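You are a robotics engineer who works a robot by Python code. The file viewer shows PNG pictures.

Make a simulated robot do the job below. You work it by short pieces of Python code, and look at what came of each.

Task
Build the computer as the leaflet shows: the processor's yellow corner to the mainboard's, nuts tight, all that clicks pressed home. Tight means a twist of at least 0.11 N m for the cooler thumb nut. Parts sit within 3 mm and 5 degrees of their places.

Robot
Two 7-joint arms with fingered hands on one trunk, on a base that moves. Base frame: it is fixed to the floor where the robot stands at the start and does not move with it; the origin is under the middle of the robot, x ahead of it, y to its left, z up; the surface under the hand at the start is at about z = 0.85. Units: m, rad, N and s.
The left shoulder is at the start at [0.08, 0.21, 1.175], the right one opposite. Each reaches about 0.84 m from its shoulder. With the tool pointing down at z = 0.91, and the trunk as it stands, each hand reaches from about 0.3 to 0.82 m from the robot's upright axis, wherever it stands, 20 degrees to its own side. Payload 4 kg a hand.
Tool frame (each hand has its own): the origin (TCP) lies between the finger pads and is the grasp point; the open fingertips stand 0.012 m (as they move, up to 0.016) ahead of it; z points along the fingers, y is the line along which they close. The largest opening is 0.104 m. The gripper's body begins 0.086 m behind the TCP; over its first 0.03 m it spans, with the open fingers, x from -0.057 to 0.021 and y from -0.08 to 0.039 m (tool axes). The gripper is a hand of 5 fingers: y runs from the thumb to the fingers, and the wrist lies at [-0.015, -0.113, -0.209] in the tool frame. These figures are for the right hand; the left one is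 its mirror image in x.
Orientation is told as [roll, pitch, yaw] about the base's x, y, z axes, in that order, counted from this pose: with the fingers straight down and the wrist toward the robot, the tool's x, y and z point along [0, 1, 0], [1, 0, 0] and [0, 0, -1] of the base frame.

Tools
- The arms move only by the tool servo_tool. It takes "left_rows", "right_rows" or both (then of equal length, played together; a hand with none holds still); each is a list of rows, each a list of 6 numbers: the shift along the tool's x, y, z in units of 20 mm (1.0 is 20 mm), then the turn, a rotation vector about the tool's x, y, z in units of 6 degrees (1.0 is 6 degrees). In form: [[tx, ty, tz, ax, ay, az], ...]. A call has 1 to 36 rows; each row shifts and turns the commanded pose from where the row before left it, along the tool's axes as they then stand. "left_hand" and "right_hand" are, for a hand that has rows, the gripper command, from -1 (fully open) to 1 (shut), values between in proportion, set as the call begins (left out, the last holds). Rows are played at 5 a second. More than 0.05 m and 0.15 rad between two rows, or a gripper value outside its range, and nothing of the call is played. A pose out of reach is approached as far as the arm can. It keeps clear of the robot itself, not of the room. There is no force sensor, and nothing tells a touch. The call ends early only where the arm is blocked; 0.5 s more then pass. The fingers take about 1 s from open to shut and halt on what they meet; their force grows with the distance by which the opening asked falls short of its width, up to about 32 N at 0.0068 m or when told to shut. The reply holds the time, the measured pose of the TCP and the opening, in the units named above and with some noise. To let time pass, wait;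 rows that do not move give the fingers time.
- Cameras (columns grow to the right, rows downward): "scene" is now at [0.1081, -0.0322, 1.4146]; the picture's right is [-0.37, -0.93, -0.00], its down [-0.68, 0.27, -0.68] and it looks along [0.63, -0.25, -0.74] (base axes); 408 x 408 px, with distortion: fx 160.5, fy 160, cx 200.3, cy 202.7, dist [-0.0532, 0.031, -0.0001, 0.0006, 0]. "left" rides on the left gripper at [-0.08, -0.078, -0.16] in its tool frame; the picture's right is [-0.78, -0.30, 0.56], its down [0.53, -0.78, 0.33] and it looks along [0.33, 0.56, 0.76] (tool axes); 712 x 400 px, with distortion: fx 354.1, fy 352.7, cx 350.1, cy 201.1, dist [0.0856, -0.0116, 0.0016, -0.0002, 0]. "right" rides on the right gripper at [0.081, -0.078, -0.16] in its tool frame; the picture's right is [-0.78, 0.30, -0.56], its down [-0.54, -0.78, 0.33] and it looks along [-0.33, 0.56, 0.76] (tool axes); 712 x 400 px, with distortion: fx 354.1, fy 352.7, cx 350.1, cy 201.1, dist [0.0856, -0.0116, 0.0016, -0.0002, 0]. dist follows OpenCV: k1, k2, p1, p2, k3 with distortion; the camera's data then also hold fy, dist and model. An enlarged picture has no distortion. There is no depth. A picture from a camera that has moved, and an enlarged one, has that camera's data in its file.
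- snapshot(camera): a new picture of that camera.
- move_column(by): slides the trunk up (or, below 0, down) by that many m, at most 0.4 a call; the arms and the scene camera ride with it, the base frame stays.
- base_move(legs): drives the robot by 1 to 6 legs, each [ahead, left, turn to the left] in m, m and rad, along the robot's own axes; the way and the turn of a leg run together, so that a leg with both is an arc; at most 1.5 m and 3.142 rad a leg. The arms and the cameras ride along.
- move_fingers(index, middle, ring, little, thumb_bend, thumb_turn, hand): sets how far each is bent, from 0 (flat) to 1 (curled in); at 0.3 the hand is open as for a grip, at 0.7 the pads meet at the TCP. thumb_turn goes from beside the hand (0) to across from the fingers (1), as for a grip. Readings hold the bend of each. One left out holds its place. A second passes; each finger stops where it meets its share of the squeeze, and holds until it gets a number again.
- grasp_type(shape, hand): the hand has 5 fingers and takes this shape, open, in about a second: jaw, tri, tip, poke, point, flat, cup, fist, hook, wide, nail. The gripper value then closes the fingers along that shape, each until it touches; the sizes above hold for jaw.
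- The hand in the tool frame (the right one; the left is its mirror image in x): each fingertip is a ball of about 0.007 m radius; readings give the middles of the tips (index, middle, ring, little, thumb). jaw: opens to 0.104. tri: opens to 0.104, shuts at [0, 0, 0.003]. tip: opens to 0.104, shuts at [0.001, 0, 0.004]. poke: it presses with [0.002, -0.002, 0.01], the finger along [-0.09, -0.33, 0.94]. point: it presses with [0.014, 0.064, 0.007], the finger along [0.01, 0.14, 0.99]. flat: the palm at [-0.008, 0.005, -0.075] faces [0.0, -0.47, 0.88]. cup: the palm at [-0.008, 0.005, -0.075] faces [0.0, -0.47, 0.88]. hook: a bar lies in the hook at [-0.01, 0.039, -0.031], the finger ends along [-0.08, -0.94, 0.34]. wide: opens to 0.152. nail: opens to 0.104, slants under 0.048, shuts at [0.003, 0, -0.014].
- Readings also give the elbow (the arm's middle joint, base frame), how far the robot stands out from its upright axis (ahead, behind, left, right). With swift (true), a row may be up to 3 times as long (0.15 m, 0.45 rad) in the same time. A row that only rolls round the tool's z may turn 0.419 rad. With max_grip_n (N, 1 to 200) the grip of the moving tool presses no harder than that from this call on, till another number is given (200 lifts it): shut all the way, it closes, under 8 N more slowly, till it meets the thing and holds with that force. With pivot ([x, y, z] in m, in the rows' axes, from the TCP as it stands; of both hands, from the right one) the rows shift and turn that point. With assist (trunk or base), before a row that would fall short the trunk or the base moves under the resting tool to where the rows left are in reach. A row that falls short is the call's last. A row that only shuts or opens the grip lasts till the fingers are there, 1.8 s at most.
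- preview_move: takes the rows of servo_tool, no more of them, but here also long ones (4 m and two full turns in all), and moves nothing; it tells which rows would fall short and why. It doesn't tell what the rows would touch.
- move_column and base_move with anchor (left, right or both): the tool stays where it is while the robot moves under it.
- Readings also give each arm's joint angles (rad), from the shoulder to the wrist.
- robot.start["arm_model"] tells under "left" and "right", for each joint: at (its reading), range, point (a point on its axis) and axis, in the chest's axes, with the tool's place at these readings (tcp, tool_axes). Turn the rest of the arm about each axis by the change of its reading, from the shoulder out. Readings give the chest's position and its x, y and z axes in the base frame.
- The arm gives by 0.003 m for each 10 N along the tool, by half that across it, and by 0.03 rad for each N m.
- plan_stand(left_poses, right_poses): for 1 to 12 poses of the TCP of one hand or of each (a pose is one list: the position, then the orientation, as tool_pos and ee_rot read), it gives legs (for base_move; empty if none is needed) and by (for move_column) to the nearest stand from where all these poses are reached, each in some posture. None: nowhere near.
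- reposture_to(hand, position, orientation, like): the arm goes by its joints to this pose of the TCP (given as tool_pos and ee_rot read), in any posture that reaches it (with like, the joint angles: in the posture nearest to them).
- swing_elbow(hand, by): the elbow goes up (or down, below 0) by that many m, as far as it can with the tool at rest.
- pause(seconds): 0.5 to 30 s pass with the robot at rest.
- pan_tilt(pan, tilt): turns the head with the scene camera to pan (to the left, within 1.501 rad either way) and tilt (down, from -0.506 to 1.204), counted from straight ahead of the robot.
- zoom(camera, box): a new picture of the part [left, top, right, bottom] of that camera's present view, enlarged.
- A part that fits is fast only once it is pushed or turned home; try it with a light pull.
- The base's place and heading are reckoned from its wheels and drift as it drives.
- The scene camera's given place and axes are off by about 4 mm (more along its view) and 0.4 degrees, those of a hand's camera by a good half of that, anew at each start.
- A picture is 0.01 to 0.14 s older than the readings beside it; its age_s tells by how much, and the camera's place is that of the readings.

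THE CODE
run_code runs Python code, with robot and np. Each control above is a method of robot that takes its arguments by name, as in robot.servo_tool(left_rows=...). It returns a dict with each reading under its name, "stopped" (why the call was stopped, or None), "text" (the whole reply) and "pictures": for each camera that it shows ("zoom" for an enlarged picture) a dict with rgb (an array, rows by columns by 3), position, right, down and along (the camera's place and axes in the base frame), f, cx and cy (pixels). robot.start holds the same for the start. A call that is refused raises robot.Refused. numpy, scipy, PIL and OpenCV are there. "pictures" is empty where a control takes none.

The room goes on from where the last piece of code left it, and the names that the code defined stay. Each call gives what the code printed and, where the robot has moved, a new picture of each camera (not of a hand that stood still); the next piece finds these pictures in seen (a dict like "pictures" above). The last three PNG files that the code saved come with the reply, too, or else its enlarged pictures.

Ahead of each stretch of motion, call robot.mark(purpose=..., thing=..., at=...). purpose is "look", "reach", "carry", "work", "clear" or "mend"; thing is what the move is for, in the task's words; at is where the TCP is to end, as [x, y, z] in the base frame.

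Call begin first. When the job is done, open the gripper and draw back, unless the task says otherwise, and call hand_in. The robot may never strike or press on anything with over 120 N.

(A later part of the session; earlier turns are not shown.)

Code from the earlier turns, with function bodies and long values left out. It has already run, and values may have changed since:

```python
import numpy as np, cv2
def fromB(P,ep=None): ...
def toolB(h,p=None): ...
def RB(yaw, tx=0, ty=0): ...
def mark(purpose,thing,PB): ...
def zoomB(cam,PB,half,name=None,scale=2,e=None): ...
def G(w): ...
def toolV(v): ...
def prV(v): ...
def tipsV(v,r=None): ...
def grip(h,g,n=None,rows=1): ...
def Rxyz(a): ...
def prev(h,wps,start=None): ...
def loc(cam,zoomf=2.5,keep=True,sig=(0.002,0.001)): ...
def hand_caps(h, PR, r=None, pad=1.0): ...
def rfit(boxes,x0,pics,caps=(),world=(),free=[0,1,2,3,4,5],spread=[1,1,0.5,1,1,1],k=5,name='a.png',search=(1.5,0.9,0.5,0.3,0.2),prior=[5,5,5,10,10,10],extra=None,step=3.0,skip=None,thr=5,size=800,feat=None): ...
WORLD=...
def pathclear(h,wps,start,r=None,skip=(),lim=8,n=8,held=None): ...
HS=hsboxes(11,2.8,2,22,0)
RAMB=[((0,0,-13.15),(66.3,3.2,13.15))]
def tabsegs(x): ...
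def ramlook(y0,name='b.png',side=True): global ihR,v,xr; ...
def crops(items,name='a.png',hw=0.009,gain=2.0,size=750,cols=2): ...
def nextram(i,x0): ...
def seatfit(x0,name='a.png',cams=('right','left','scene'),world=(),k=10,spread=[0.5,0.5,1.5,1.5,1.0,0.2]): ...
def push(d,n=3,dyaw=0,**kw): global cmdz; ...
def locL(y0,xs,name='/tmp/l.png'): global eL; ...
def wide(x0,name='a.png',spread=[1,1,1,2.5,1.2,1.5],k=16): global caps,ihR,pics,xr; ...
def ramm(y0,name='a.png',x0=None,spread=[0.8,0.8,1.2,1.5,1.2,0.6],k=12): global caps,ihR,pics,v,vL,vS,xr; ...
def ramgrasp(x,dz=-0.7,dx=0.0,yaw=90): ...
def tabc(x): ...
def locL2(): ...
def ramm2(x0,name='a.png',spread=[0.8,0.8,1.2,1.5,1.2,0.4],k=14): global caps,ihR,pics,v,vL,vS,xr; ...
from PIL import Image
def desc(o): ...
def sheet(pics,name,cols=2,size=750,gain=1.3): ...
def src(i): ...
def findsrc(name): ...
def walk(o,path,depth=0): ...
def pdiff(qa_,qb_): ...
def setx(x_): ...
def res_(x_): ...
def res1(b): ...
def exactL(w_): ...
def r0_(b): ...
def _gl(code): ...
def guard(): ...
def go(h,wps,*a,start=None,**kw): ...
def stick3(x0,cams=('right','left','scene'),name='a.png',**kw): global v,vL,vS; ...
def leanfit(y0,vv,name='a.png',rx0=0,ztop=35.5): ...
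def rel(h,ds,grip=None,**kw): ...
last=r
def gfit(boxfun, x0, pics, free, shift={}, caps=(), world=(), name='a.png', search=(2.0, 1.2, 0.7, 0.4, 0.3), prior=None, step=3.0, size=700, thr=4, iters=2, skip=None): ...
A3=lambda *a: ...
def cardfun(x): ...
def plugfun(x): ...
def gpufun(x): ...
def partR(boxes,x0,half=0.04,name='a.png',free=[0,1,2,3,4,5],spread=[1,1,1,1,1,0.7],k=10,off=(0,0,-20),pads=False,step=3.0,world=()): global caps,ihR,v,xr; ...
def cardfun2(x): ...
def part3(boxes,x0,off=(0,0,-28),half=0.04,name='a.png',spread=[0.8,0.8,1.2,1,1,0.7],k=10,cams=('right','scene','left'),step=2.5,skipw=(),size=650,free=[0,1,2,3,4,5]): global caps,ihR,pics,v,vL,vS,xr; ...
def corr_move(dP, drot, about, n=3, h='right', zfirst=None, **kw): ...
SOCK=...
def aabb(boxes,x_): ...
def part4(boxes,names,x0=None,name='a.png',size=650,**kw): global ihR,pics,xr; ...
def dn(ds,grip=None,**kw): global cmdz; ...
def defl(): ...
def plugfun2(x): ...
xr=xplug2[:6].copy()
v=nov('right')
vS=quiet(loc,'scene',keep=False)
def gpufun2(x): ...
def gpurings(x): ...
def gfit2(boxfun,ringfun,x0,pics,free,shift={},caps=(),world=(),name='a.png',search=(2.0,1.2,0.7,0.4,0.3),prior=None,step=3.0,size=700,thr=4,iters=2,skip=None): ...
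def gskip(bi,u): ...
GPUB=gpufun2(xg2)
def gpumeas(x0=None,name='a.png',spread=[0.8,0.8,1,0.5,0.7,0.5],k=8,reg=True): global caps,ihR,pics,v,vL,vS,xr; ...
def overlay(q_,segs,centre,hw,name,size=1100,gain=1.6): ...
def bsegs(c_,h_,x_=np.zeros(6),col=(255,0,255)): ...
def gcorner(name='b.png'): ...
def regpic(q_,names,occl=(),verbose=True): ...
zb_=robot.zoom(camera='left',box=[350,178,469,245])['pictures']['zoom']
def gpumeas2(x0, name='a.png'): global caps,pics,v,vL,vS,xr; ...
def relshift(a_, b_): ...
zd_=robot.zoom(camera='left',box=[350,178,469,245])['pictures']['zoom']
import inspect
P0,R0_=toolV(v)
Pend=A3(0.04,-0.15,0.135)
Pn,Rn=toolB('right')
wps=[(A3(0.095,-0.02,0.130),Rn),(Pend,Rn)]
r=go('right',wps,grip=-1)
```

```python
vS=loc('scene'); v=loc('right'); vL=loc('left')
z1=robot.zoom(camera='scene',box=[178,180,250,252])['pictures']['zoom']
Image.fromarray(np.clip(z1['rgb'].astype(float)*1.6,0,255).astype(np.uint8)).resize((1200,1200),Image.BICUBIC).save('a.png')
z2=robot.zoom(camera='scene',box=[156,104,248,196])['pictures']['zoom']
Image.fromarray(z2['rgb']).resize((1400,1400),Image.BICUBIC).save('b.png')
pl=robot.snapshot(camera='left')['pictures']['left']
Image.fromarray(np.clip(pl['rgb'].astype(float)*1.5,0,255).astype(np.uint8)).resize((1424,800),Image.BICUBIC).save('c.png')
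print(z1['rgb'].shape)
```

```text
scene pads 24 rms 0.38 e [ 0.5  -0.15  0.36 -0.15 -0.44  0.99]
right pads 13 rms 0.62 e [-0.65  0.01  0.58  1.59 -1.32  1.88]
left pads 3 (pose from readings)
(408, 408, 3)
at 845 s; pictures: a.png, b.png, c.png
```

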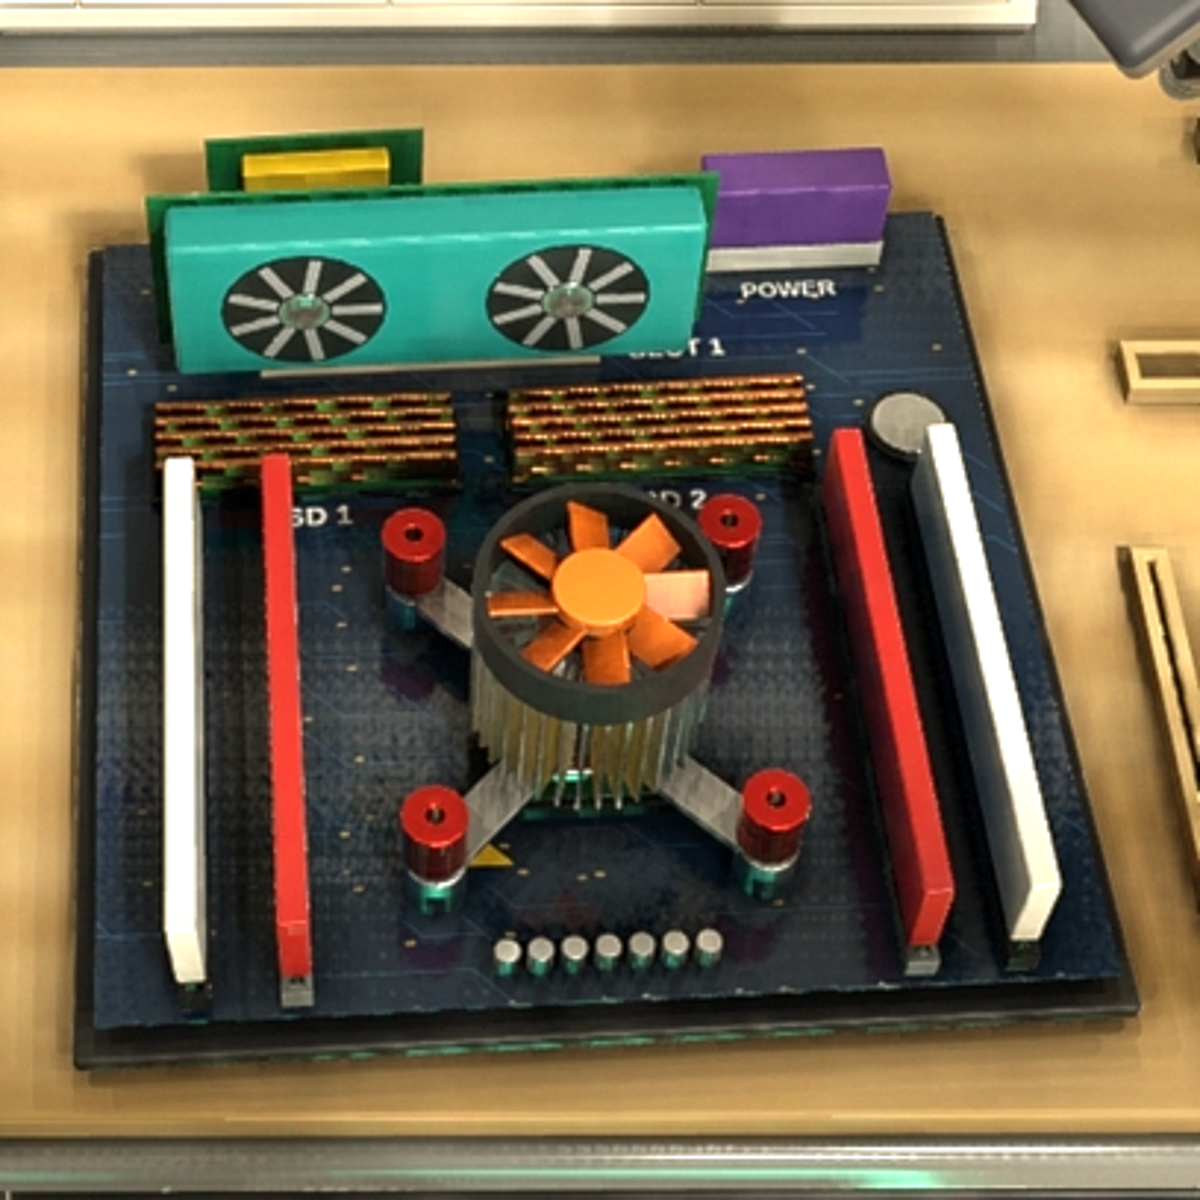

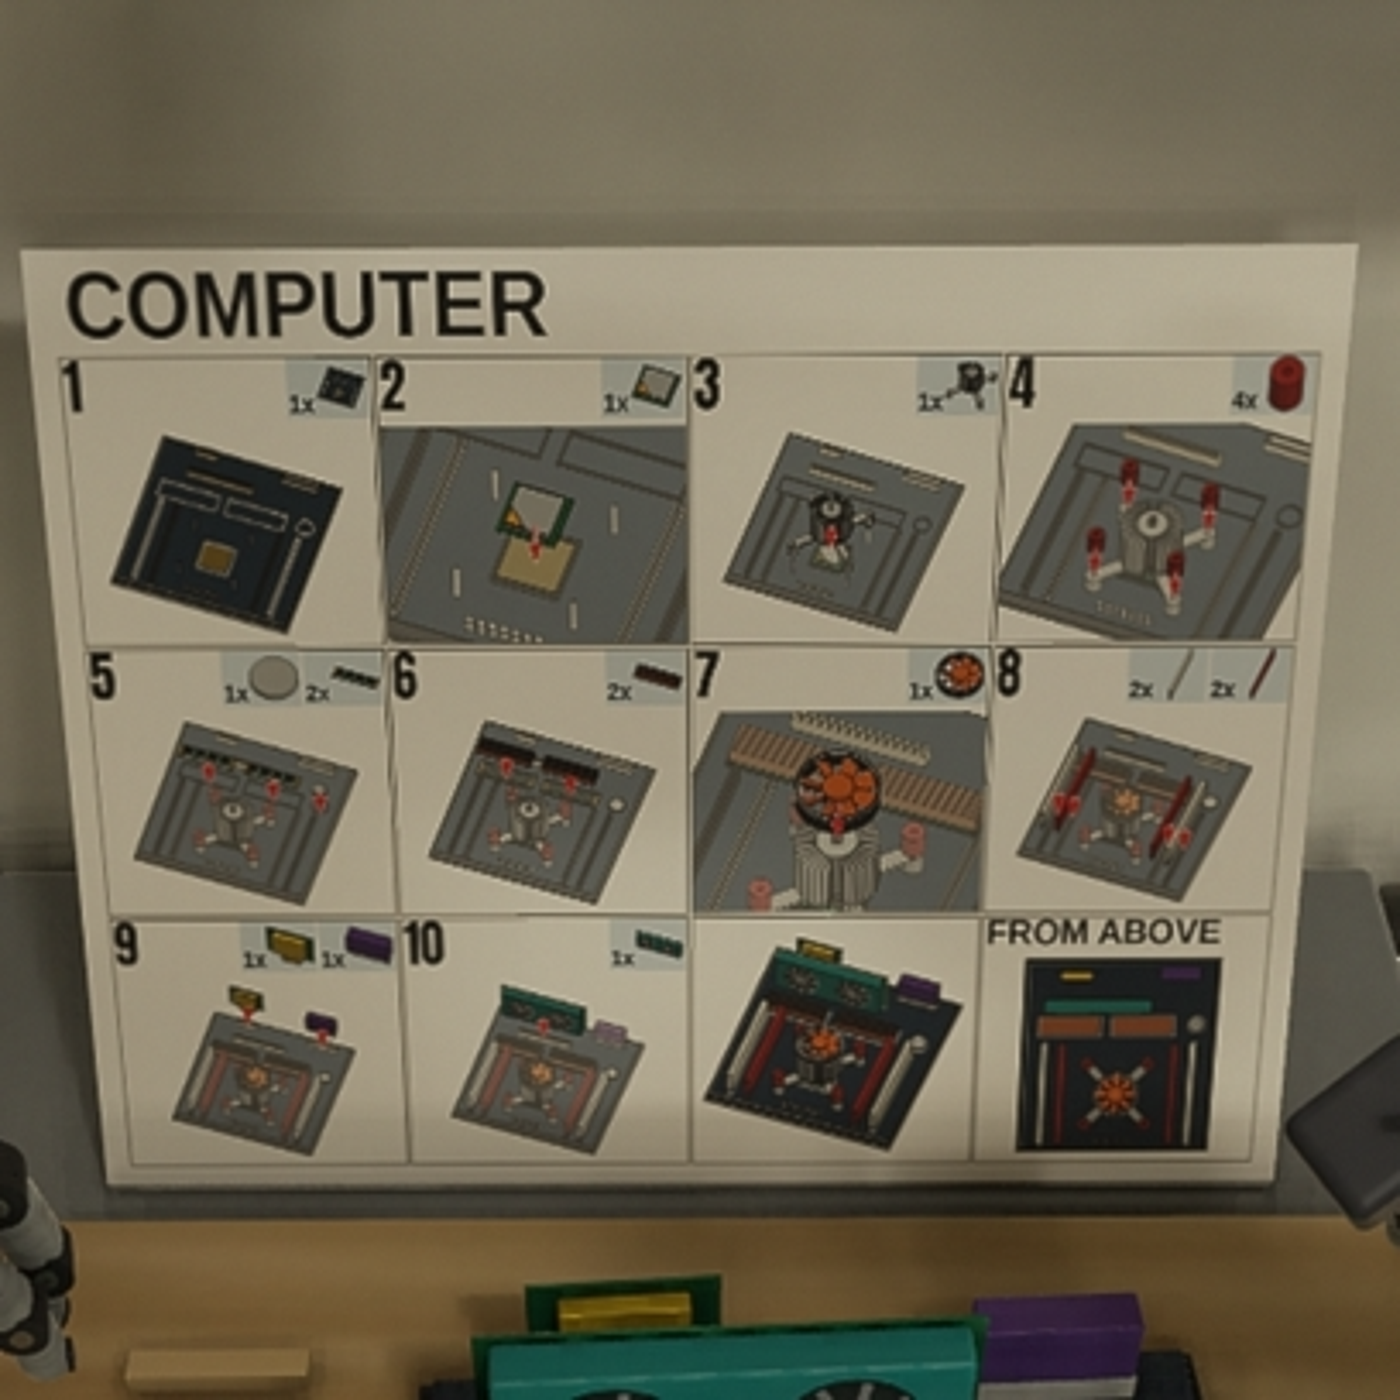

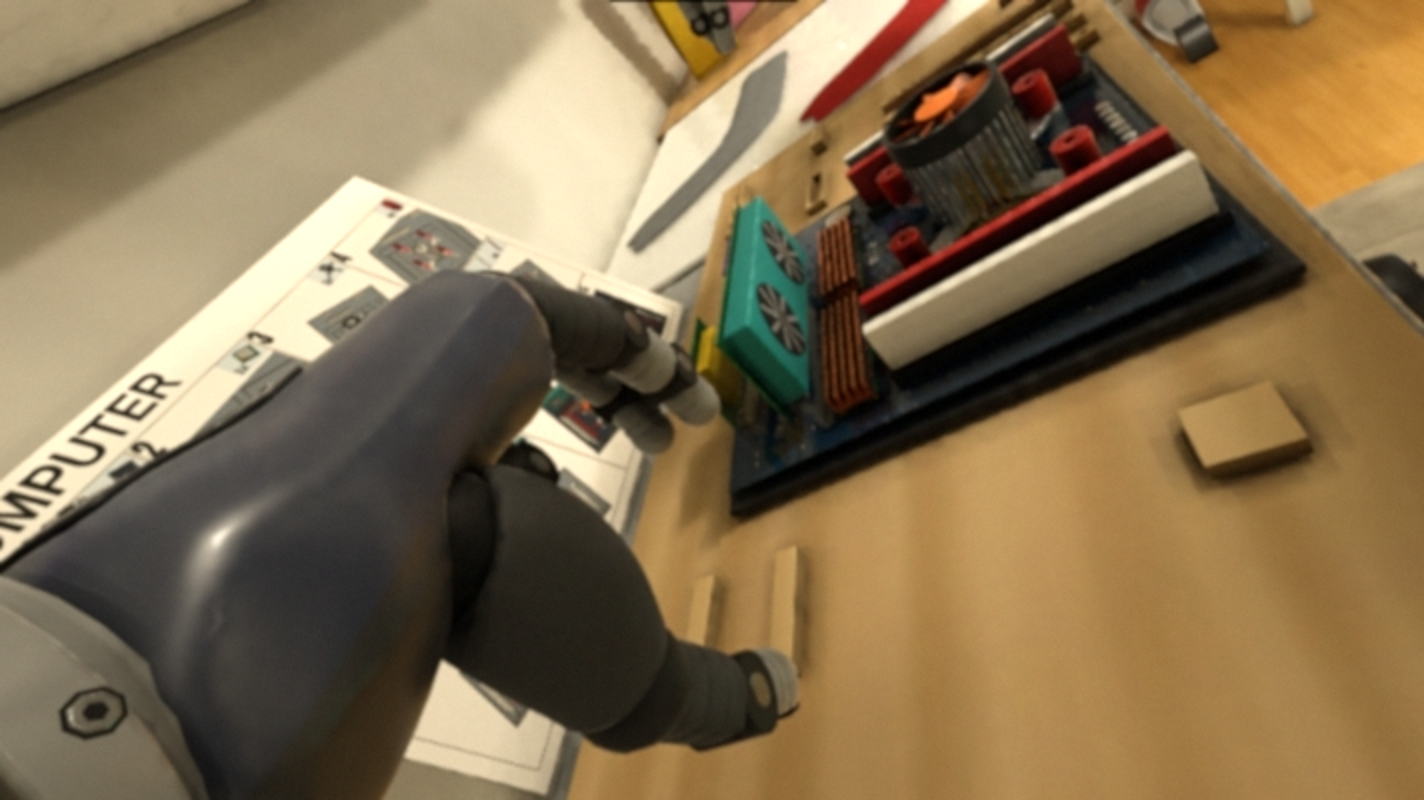

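```python
xa=seatfit([-0.3,-74,35.5,0,0,0],'a.png',cams=('right','scene'))
xb=seatfit([-0.3,-98,35.5,0,0,0],'b.png',cams=('right','scene'))
```

```text
fit [ -1.48 -73.23  37.62  -0.15   0.09  -0.21] sd [0.14 0.04 0.23 0.15 0.14 0.04] inl 127 of 161
ends 37.71836322856899 37.51957255781514
fit [ -0.6  -97.88  36.61   0.65   0.33  -0.12] sd [0.17 0.06 0.24 0.11 0.18 0.04] inl 151 of 189
ends 36.99142182353198 36.22272329642199
at 845 s; pictures: a.png, b.png
```

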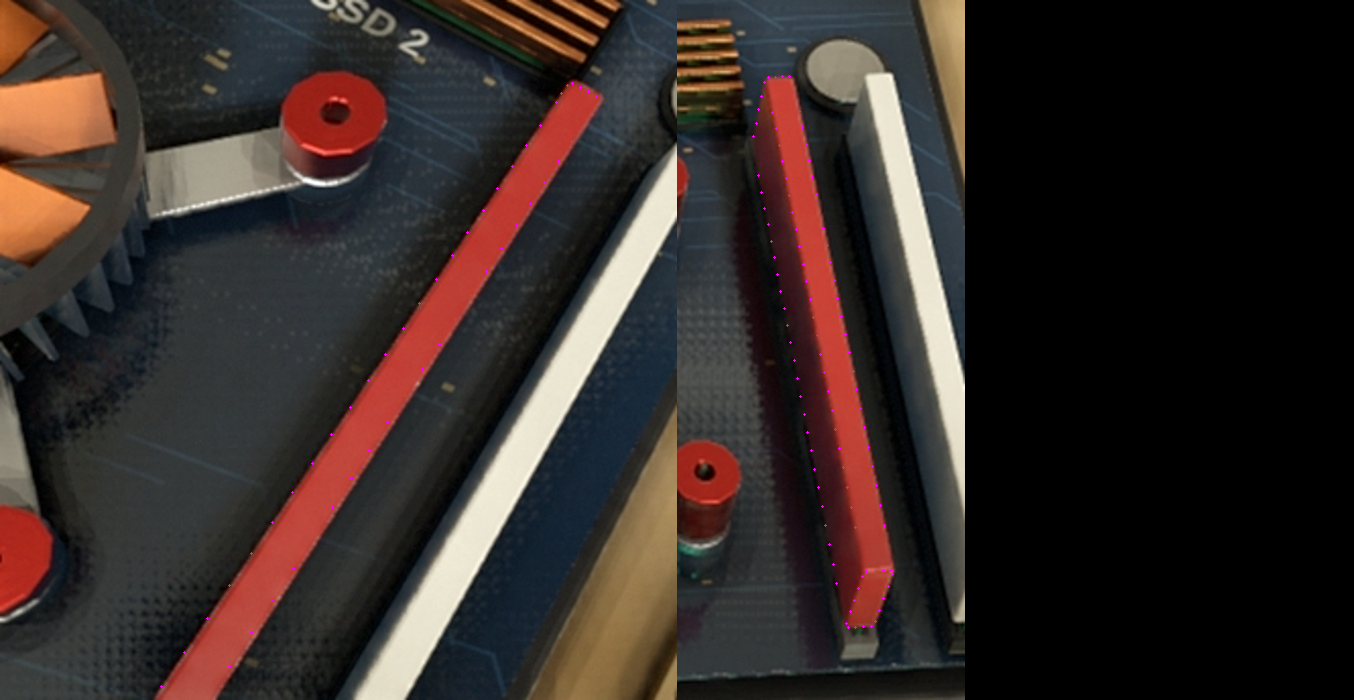

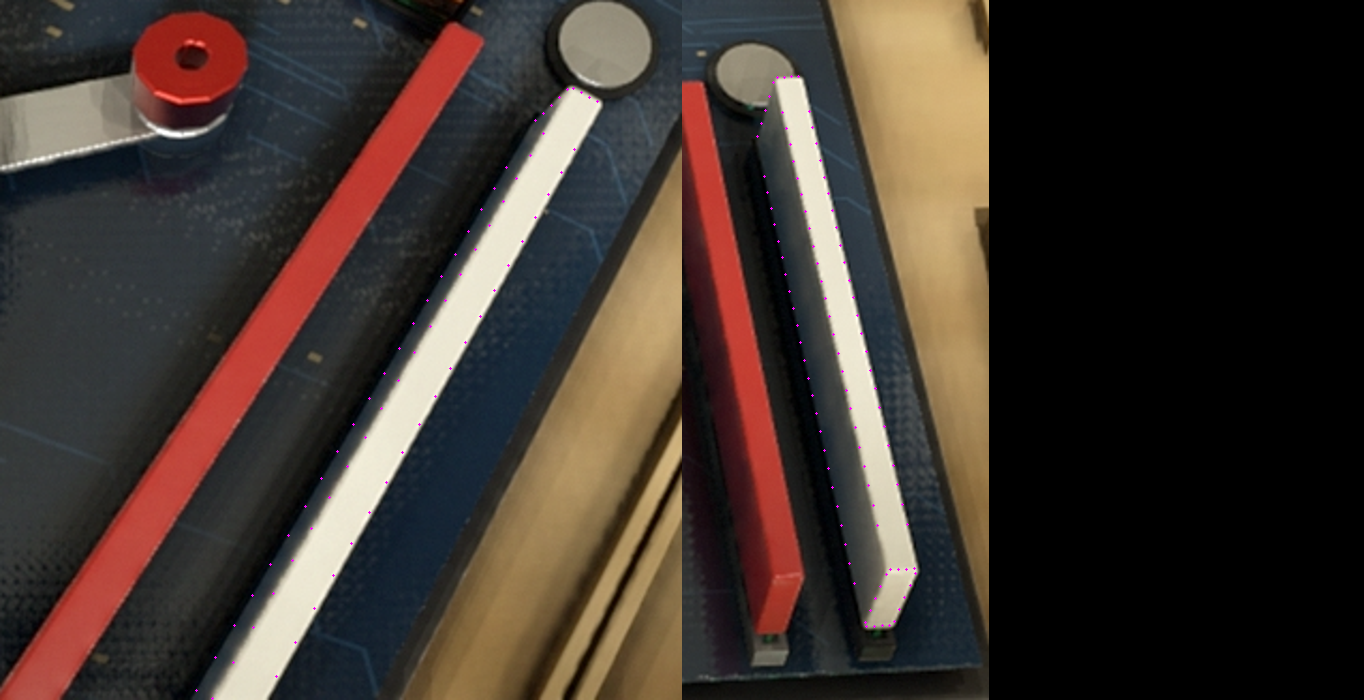

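```python
crops([('scene',vS,(-67,98,10)),('scene',vS,(-67,74,10)),('scene',vS,(-67,-74,10)),('scene',vS,(-67,-98,10))],'a.png',hw=0.014,gain=2.2,size=700)
print(RAMB)
for y0 in (98,74,-74,-98):
    x0=np.array([-0.3,y0,35.5,0,0,0.])
    p_=zoomB('scene',x0[:3]*1e-3-[0,0,0.012],0.075,None,2,e=vS['e'])
    wl=[(b[0],b[1]*([0.85,0.85,1] if len(b)>3 else 1)) for k_,b in WORLD.items() if k_!='board' and not (k_.startswith('seat') and abs(b[0][1]-x0[1])<6)]
    print(y0, end=' ')
    x_=rfit(RAMB,x0,[p_],[],wl,free=[1,2,3,4,5],spread=[0,0.7,1.5,1.5,0.7,0.2],k=12,name='b.png',step=4,size=900)
```

```text
[((0, 0, -13.15), (66.3, 3.2, 13.15))]
98 fit [-0.3  99.01 35.82 -2.51 -0.2  -0.31] sd [0.08 0.14 0.21 0.14 0.05] inl 106 of 102
74 fit [-0.3  74.34 35.77 -2.12 -0.17 -0.11] sd [0.05 0.13 0.15 0.14 0.05] inl 77 of 102
-74 fit [ -0.3  -73.79  35.49  -0.11  -0.27  -0.13] sd [0.06 0.13 0.16 0.13 0.05] inl 103 of 102
-98 fit [ -0.3  -98.06  35.97   0.64   0.31  -0.13] sd [0.09 0.23 0.19 0.2  0.06] inl 106 of 102
at 845 s; pictures: a.png, b.png
```

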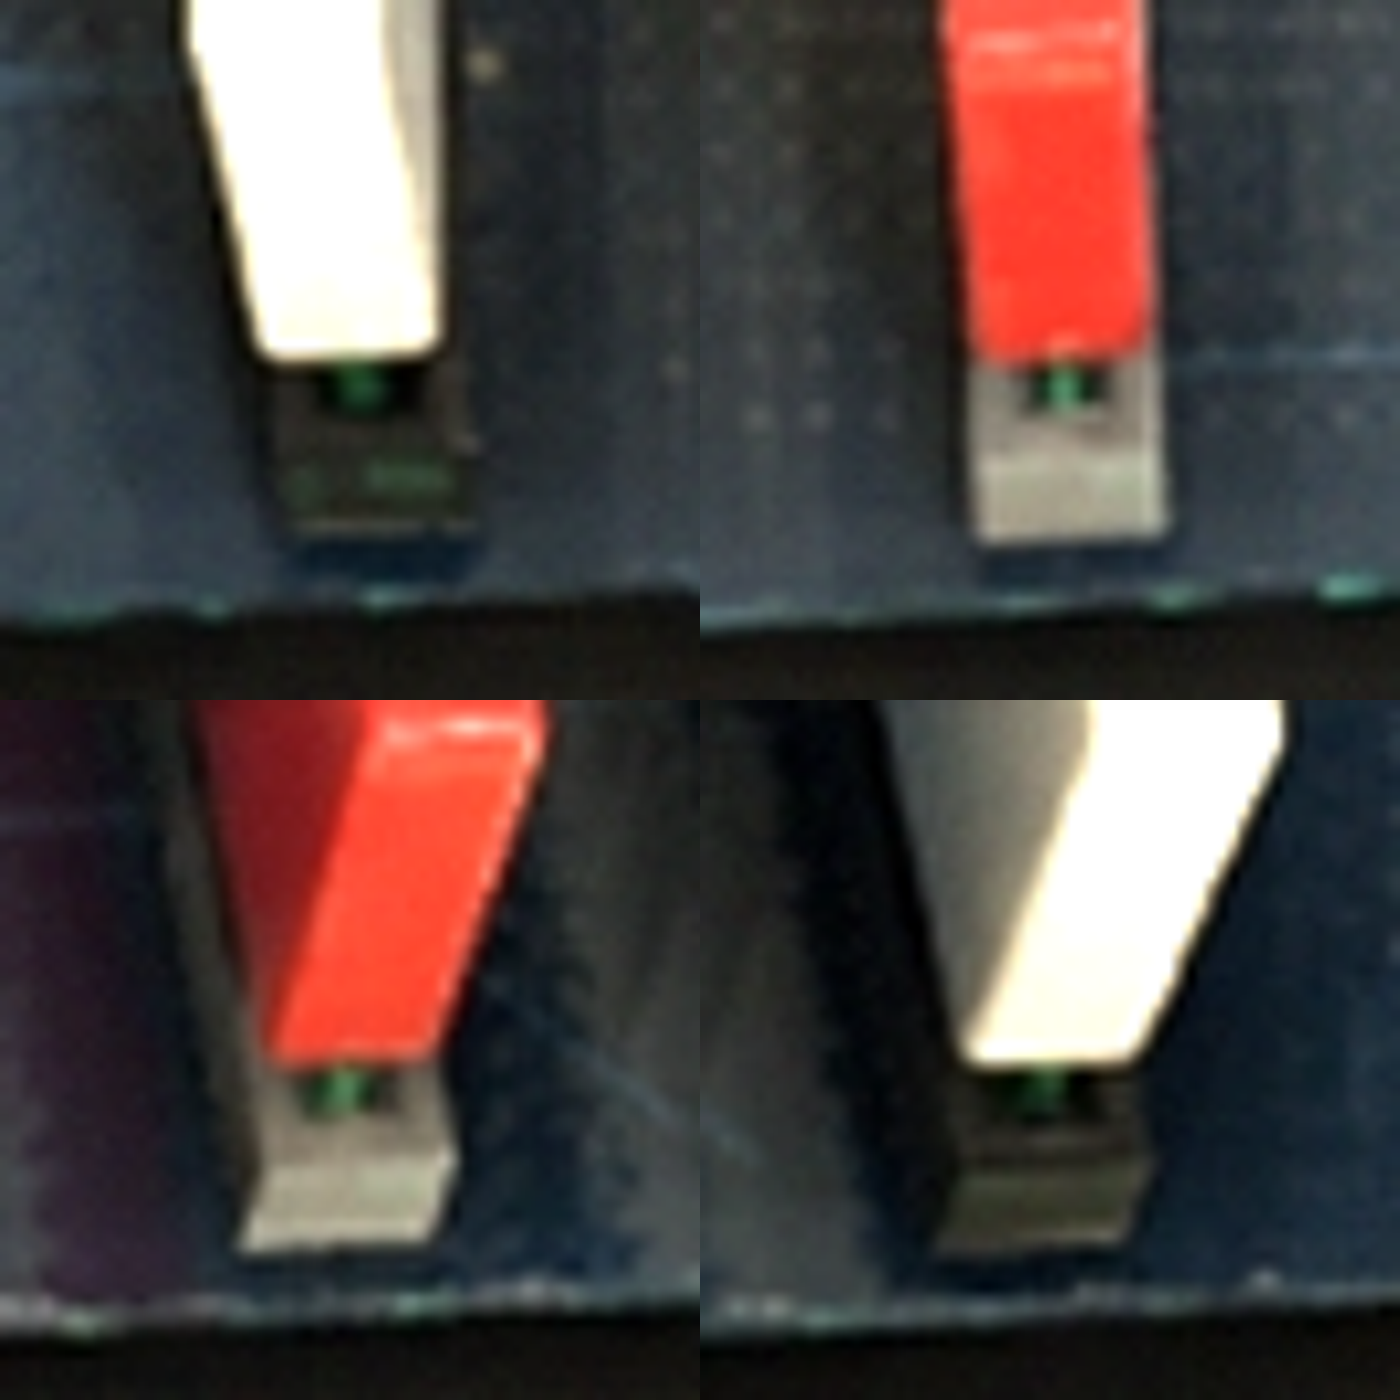

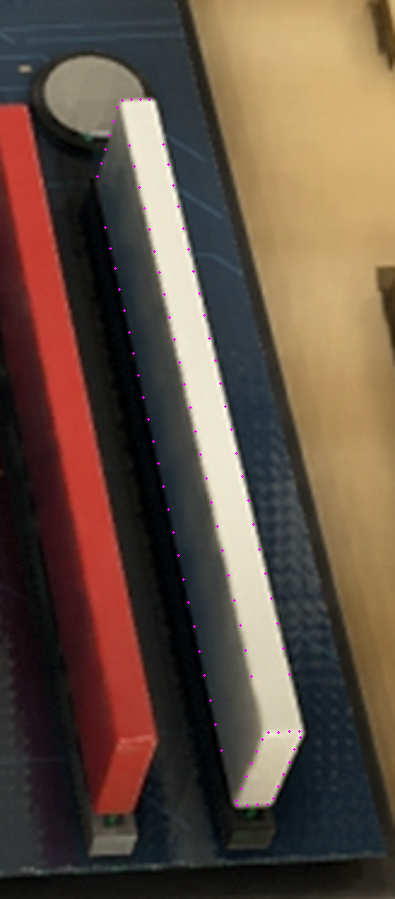

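```python
res={}
for y0,nm in ((98,'x.png'),(74,'x.png'),(-98,'b.png'),(-74,'a.png')):
    print(y0,end=' ')
    res[y0]=seatfit([-0.3,y0,35.5,0,0,0],nm,cams=('left','scene'),k=14)
import os
if os.path.exists('x.png'): os.remove('x.png')
crops([('left',vL,(-62,-84,30)),('left',vL,(62,-84,30)),('left',vL,(-62,86,25)),('left',vL,(62,86,25))],'c.png',hw=0.028,gain=1.8,size=700)
```

```text
98 fit [-1.08 98.87 36.54 -2.16  0.34 -0.29] sd [0.06 0.05 0.05 0.15 0.07 0.05] inl 165 of 189
ends 36.93212328777105 36.14664065307794
74 fit [-1.   74.34 36.95 -2.15  0.14 -0.08] sd [0.08 0.05 0.05 0.14 0.07 0.05] inl 126 of 159
ends 37.11471486254722 36.79374583090747
-98 fit [ -0.99 -97.77  36.76   0.49   0.21  -0.15] sd [0.07 0.07 0.07 0.17 0.08 0.06] inl 122 of 133
ends 37.00892522038918 36.51311241136114
-74 fit [ -1.14 -73.42  36.87  -0.15   0.13  -0.22] sd [0.06 0.05 0.06 0.16 0.07 0.05] inl 125 of 146
ends 37.02150694119162 36.709020805808734
at 845 s; pictures: b.png, a.png, c.png
```

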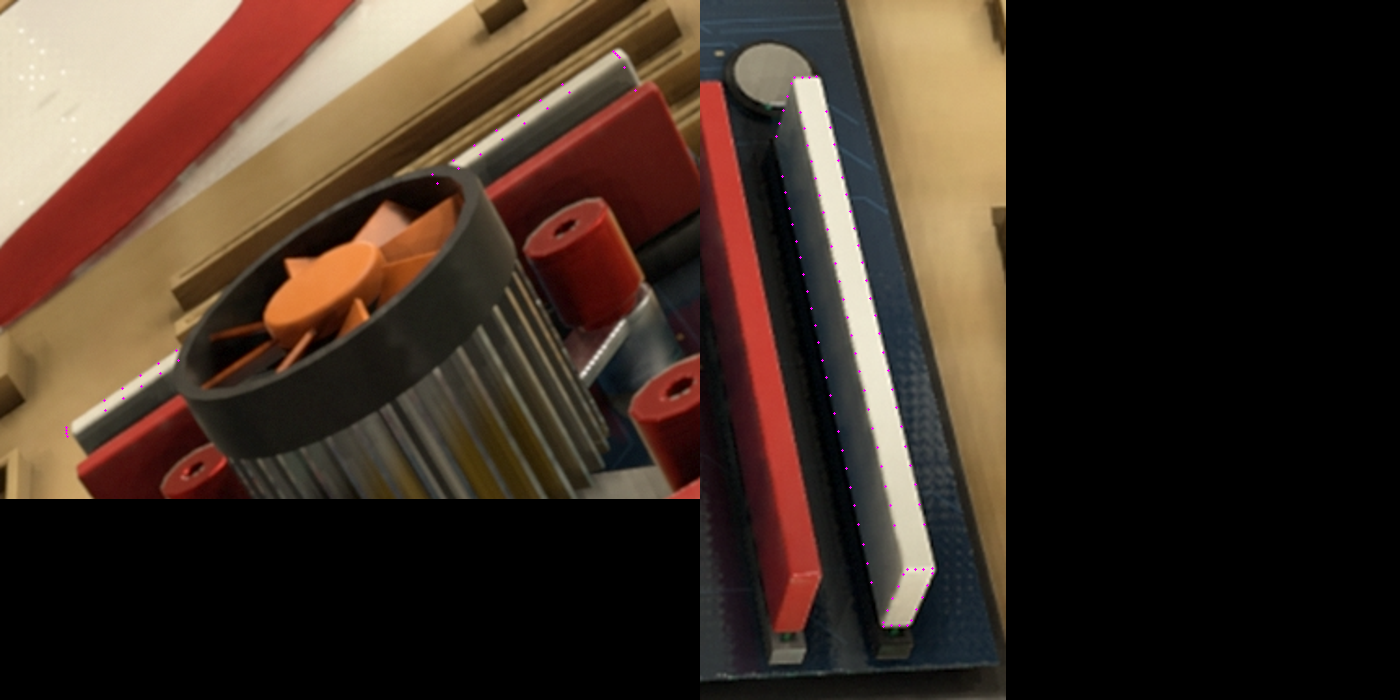

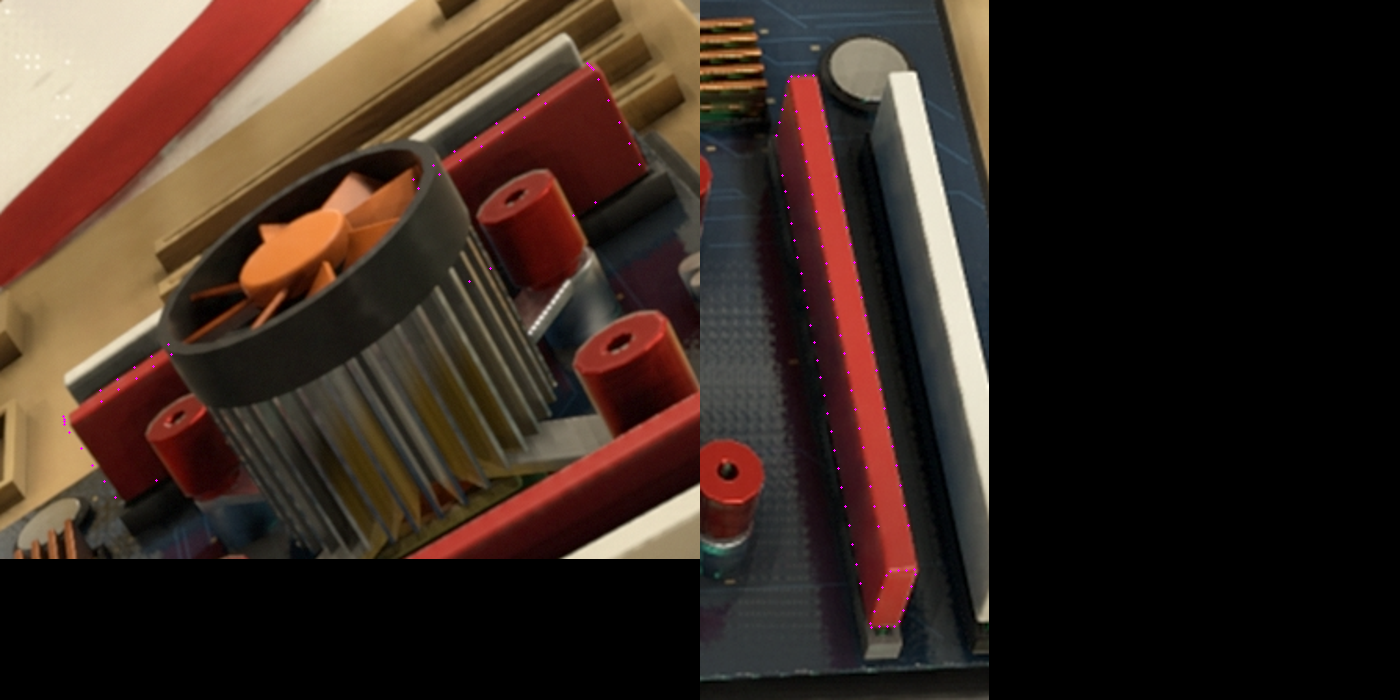

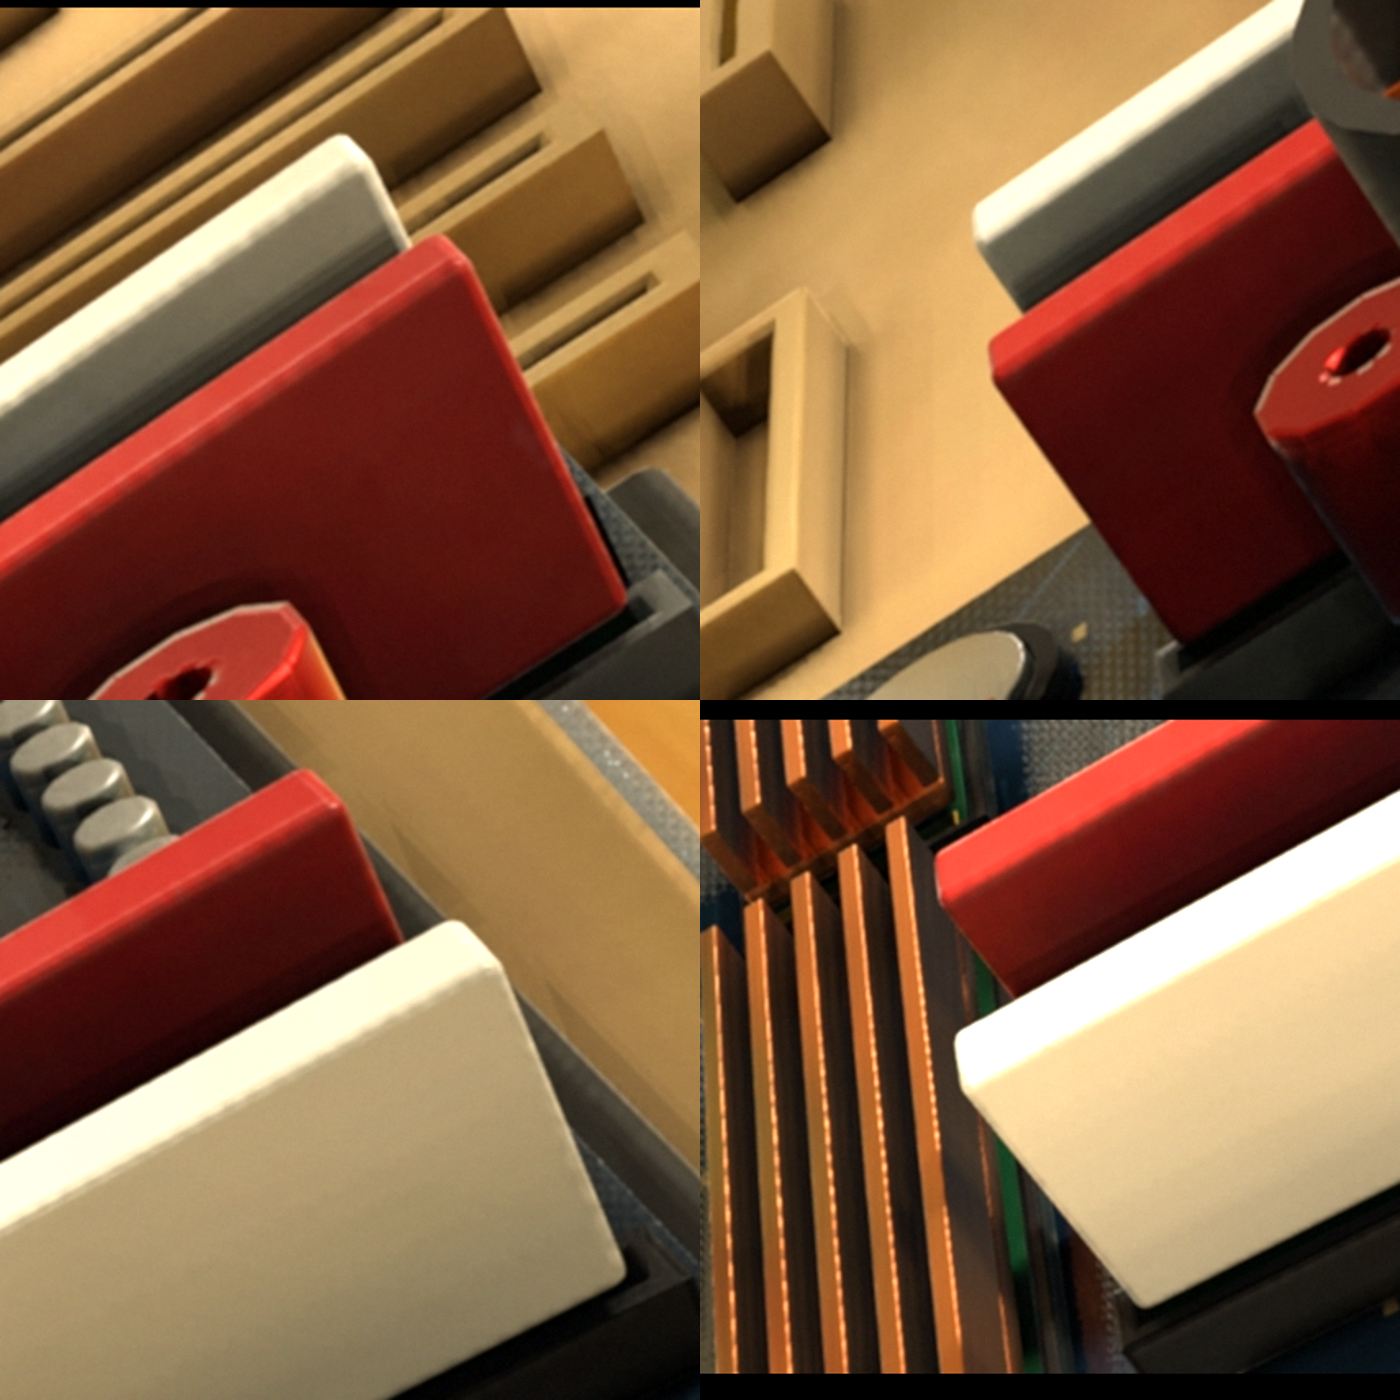

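```python
crops([('left',vL,(125,70,35)),('left',vL,(95,40,12)),('right',v,(150,-70,18)),('right',v,(92,-30,12))],'a.png',hw=0.055,gain=1.7,size=700)
crops([('scene',vS,(125,30,40)),('scene',vS,(92,20,10)),('scene',vS,(0,0,40)),('right',v,(85,-88,5))],'b.png',hw=0.085,gain=1.7,size=700)
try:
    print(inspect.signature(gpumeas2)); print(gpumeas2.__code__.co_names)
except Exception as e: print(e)
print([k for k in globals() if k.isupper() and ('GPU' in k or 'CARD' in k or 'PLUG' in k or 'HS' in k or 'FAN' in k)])
```

```text
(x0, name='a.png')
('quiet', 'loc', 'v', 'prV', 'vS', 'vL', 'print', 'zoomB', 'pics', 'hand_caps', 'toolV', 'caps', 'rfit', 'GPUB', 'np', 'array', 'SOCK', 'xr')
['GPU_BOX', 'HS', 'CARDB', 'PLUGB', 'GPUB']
at 845 s; pictures: a.png, b.png
```

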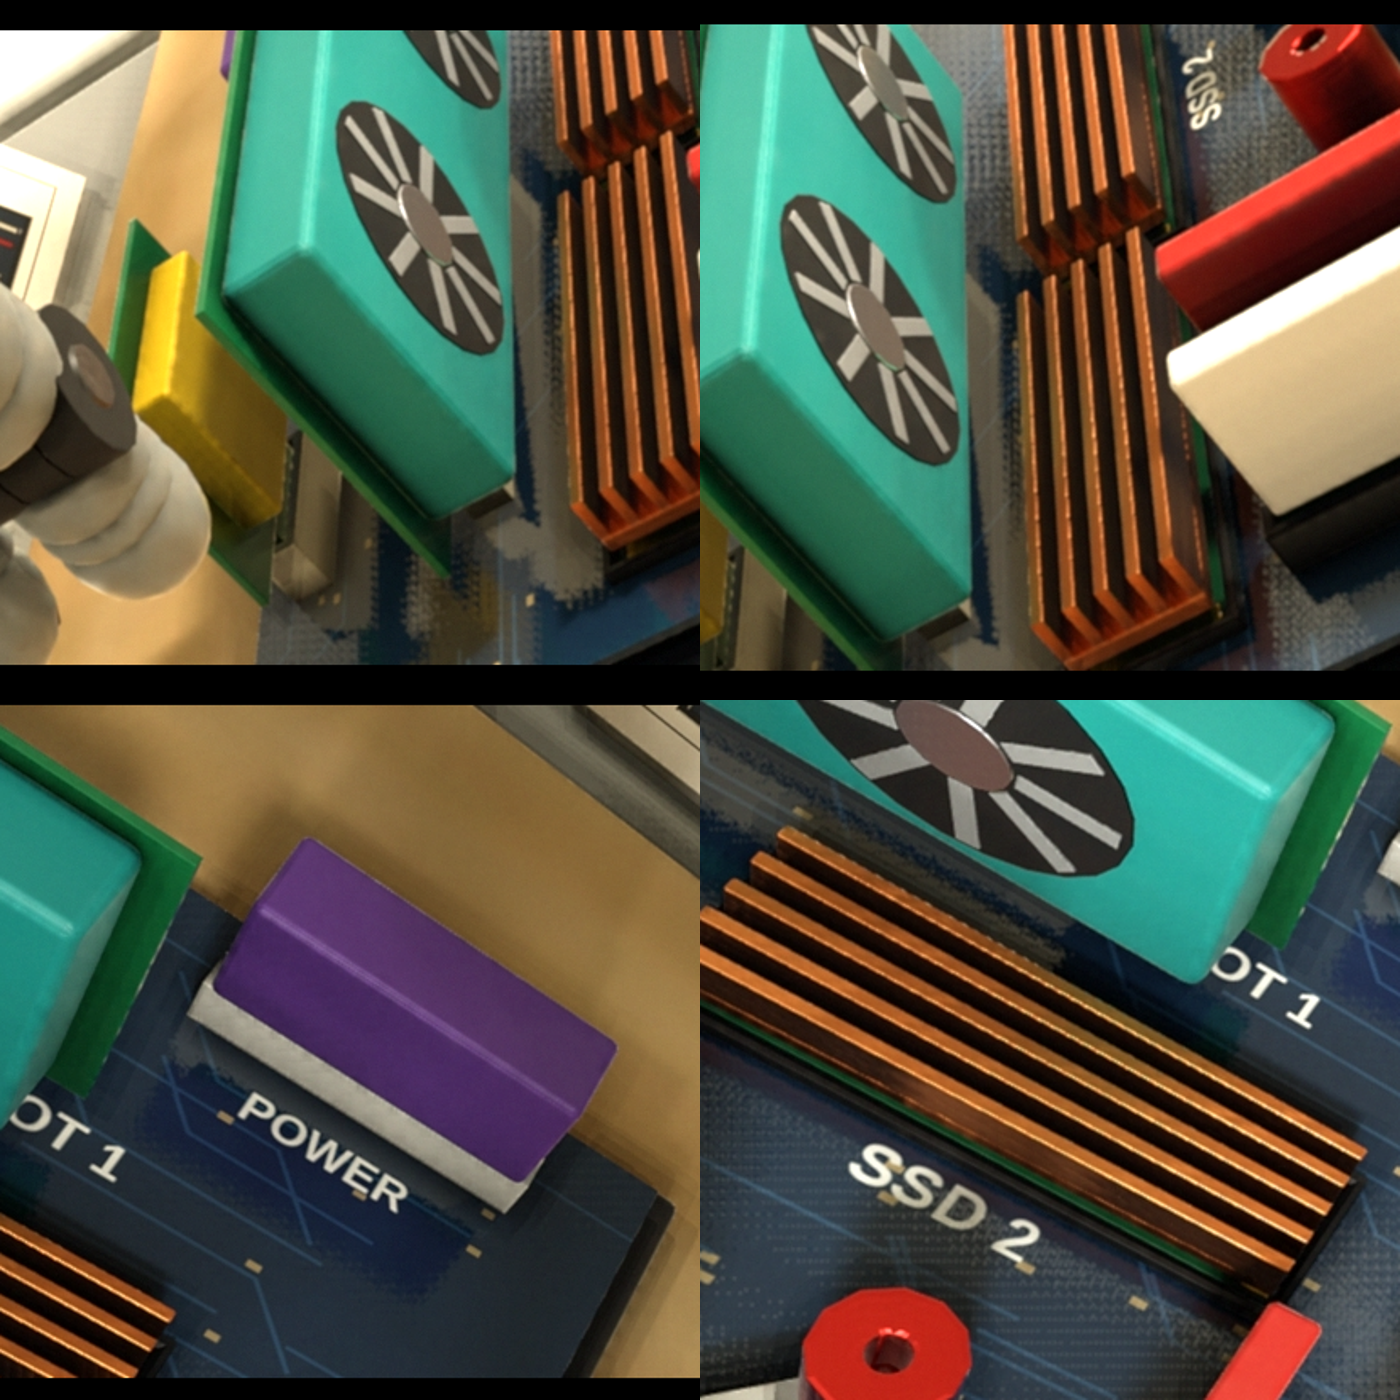

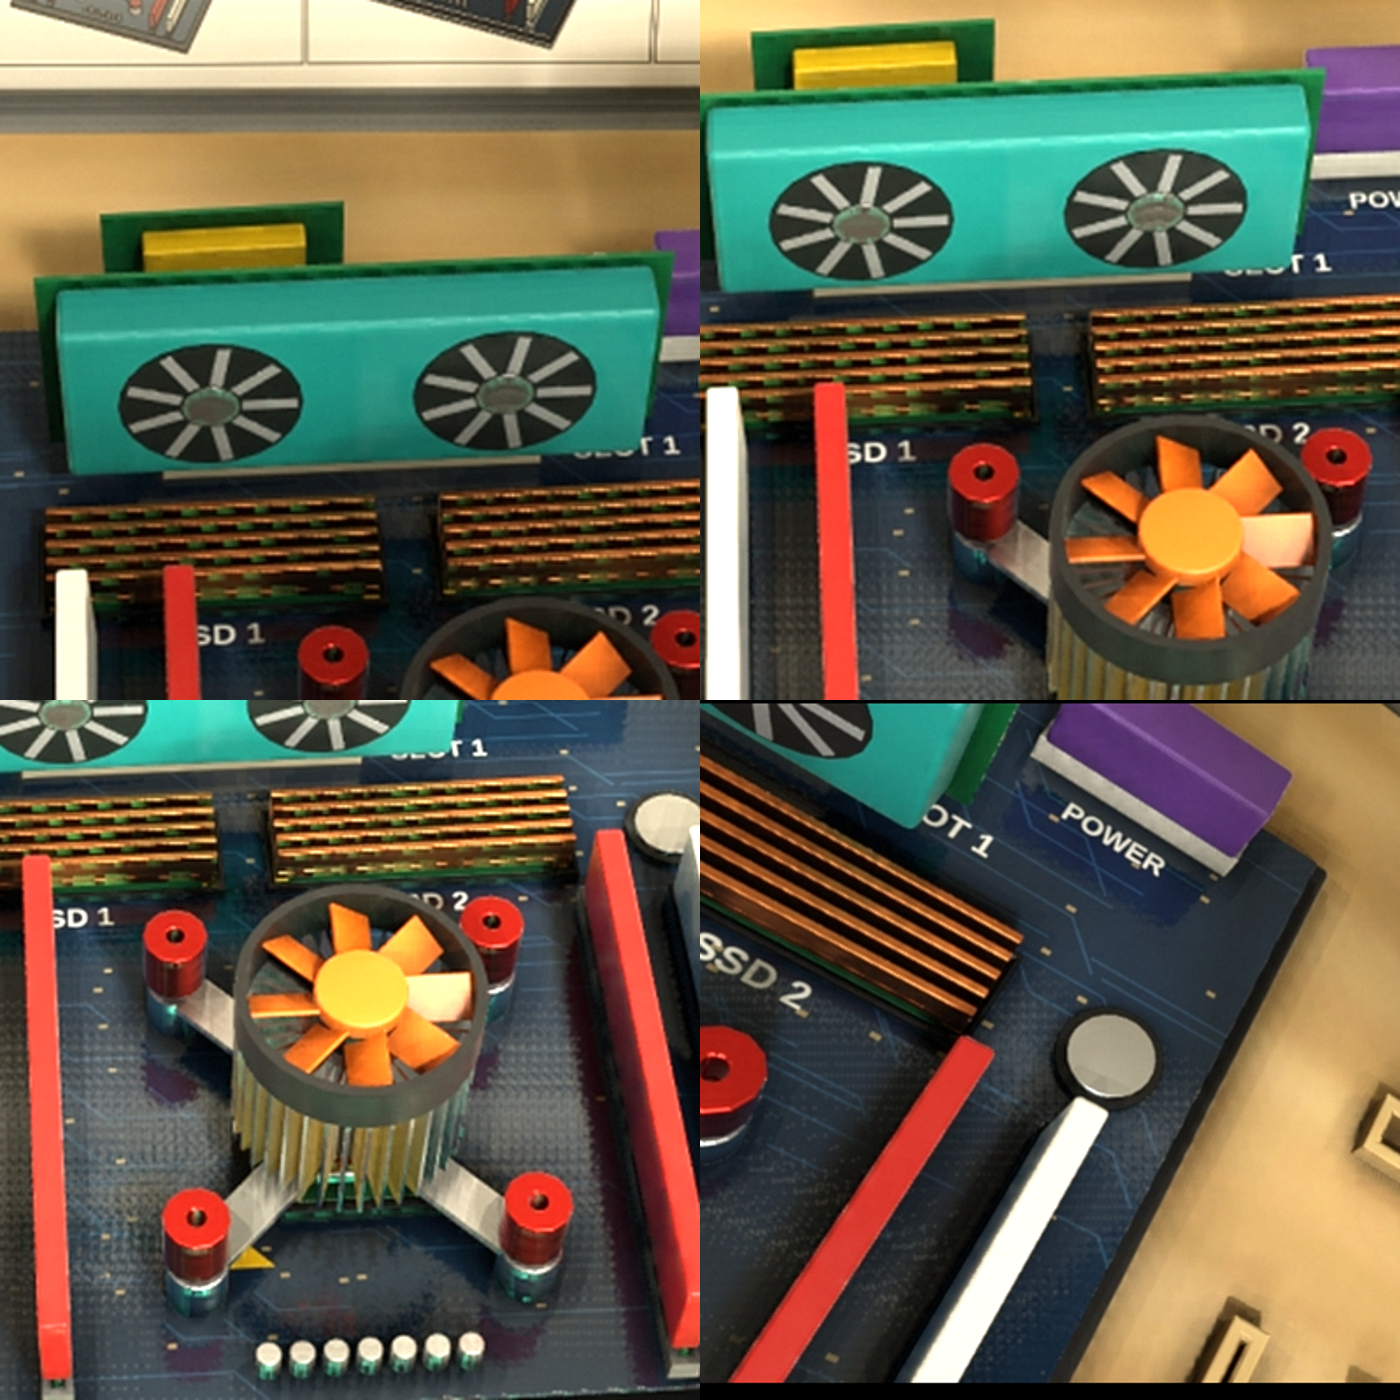

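```python
print(GPUB, SOCK if len(str(SOCK))<600 else '...'); print(HS if len(str(HS))<900 else type(HS)); print(WORLD['hs1'],WORLD['hs2'],WORLD['bat']); print(xr)
VV={'right':v,'scene':vS,'left':vL}
caps=hand_caps('right',toolV(v))+hand_caps('left',toolV(vL))
pics=[zoomB(c,A3(0.120,0.030,0.045),0.09,None,2,e=VV[c]['e']) for c in ('right','left','scene')]
xg=rfit(GPUB,np.array([124.0,29.8,71.75,0,0,0.]),pics,caps,[],spread=[0.7,0.7,1.0,0.5,1.0,0.3],k=10,name='a.png',step=5,size=700)
```

```text
[(array([  0.    ,   0.    , -29.6097]), array([ 0.8   , 74.8518, 29.6097])), (array([ -8.5113,   0.    , -27.5166]), array([ 7.7113, 69.6964, 25.6659])), (array([  0.    ,   0.    , -65.3299]), array([ 0.8   , 44.5584,  6.1104]))] {'slot1': ((123.9, 29.9, 5.5), (3.94, 47.65, 5.5)), 'slot2': ((159.8, 59.8, 5.45), (3.9, 15.63, 5.45)), 'power': ((157.8, -75.1, 4.9), (6.1, 27.15, 4.9))}
[((0, 0, 1.4), (40, 11.0, 1.4)), ((0, np.float64(-10.0), 6.9), (40, 1.0, 4.1)), ((0, np.float64(-5.0), 6.9), (40, 1.0, 4.1)), ((0, np.float64(0.0), 6.9), (40, 1.0, 4.1)), ((0, np.float64(5.0), 6.9), (40, 1.0, 4.1)), ((0, np.float64(10.0), 6.9), (40, 1.0, 4.1))]
[array([89.7, 66. ,  7.2]), array([11. , 40. ,  7.2]), 0.0] [array([ 89.7, -30. ,   7.2]), array([11. , 40. ,  7.2]), 0.0] [array([ 92. , -99.8,   1.6]), array([12.5, 12.5,  1.6]), 0, 'cyl']
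[123.9798  29.8172  71.7517   0.1179   0.2402   0.0357]
fit [122.37  29.86  71.92   0.09   0.48   0.22] sd [0.07 0.04 0.08 0.06 0.11 0.05] inl 307 of 538
at 845 s; pictures: a.png
```

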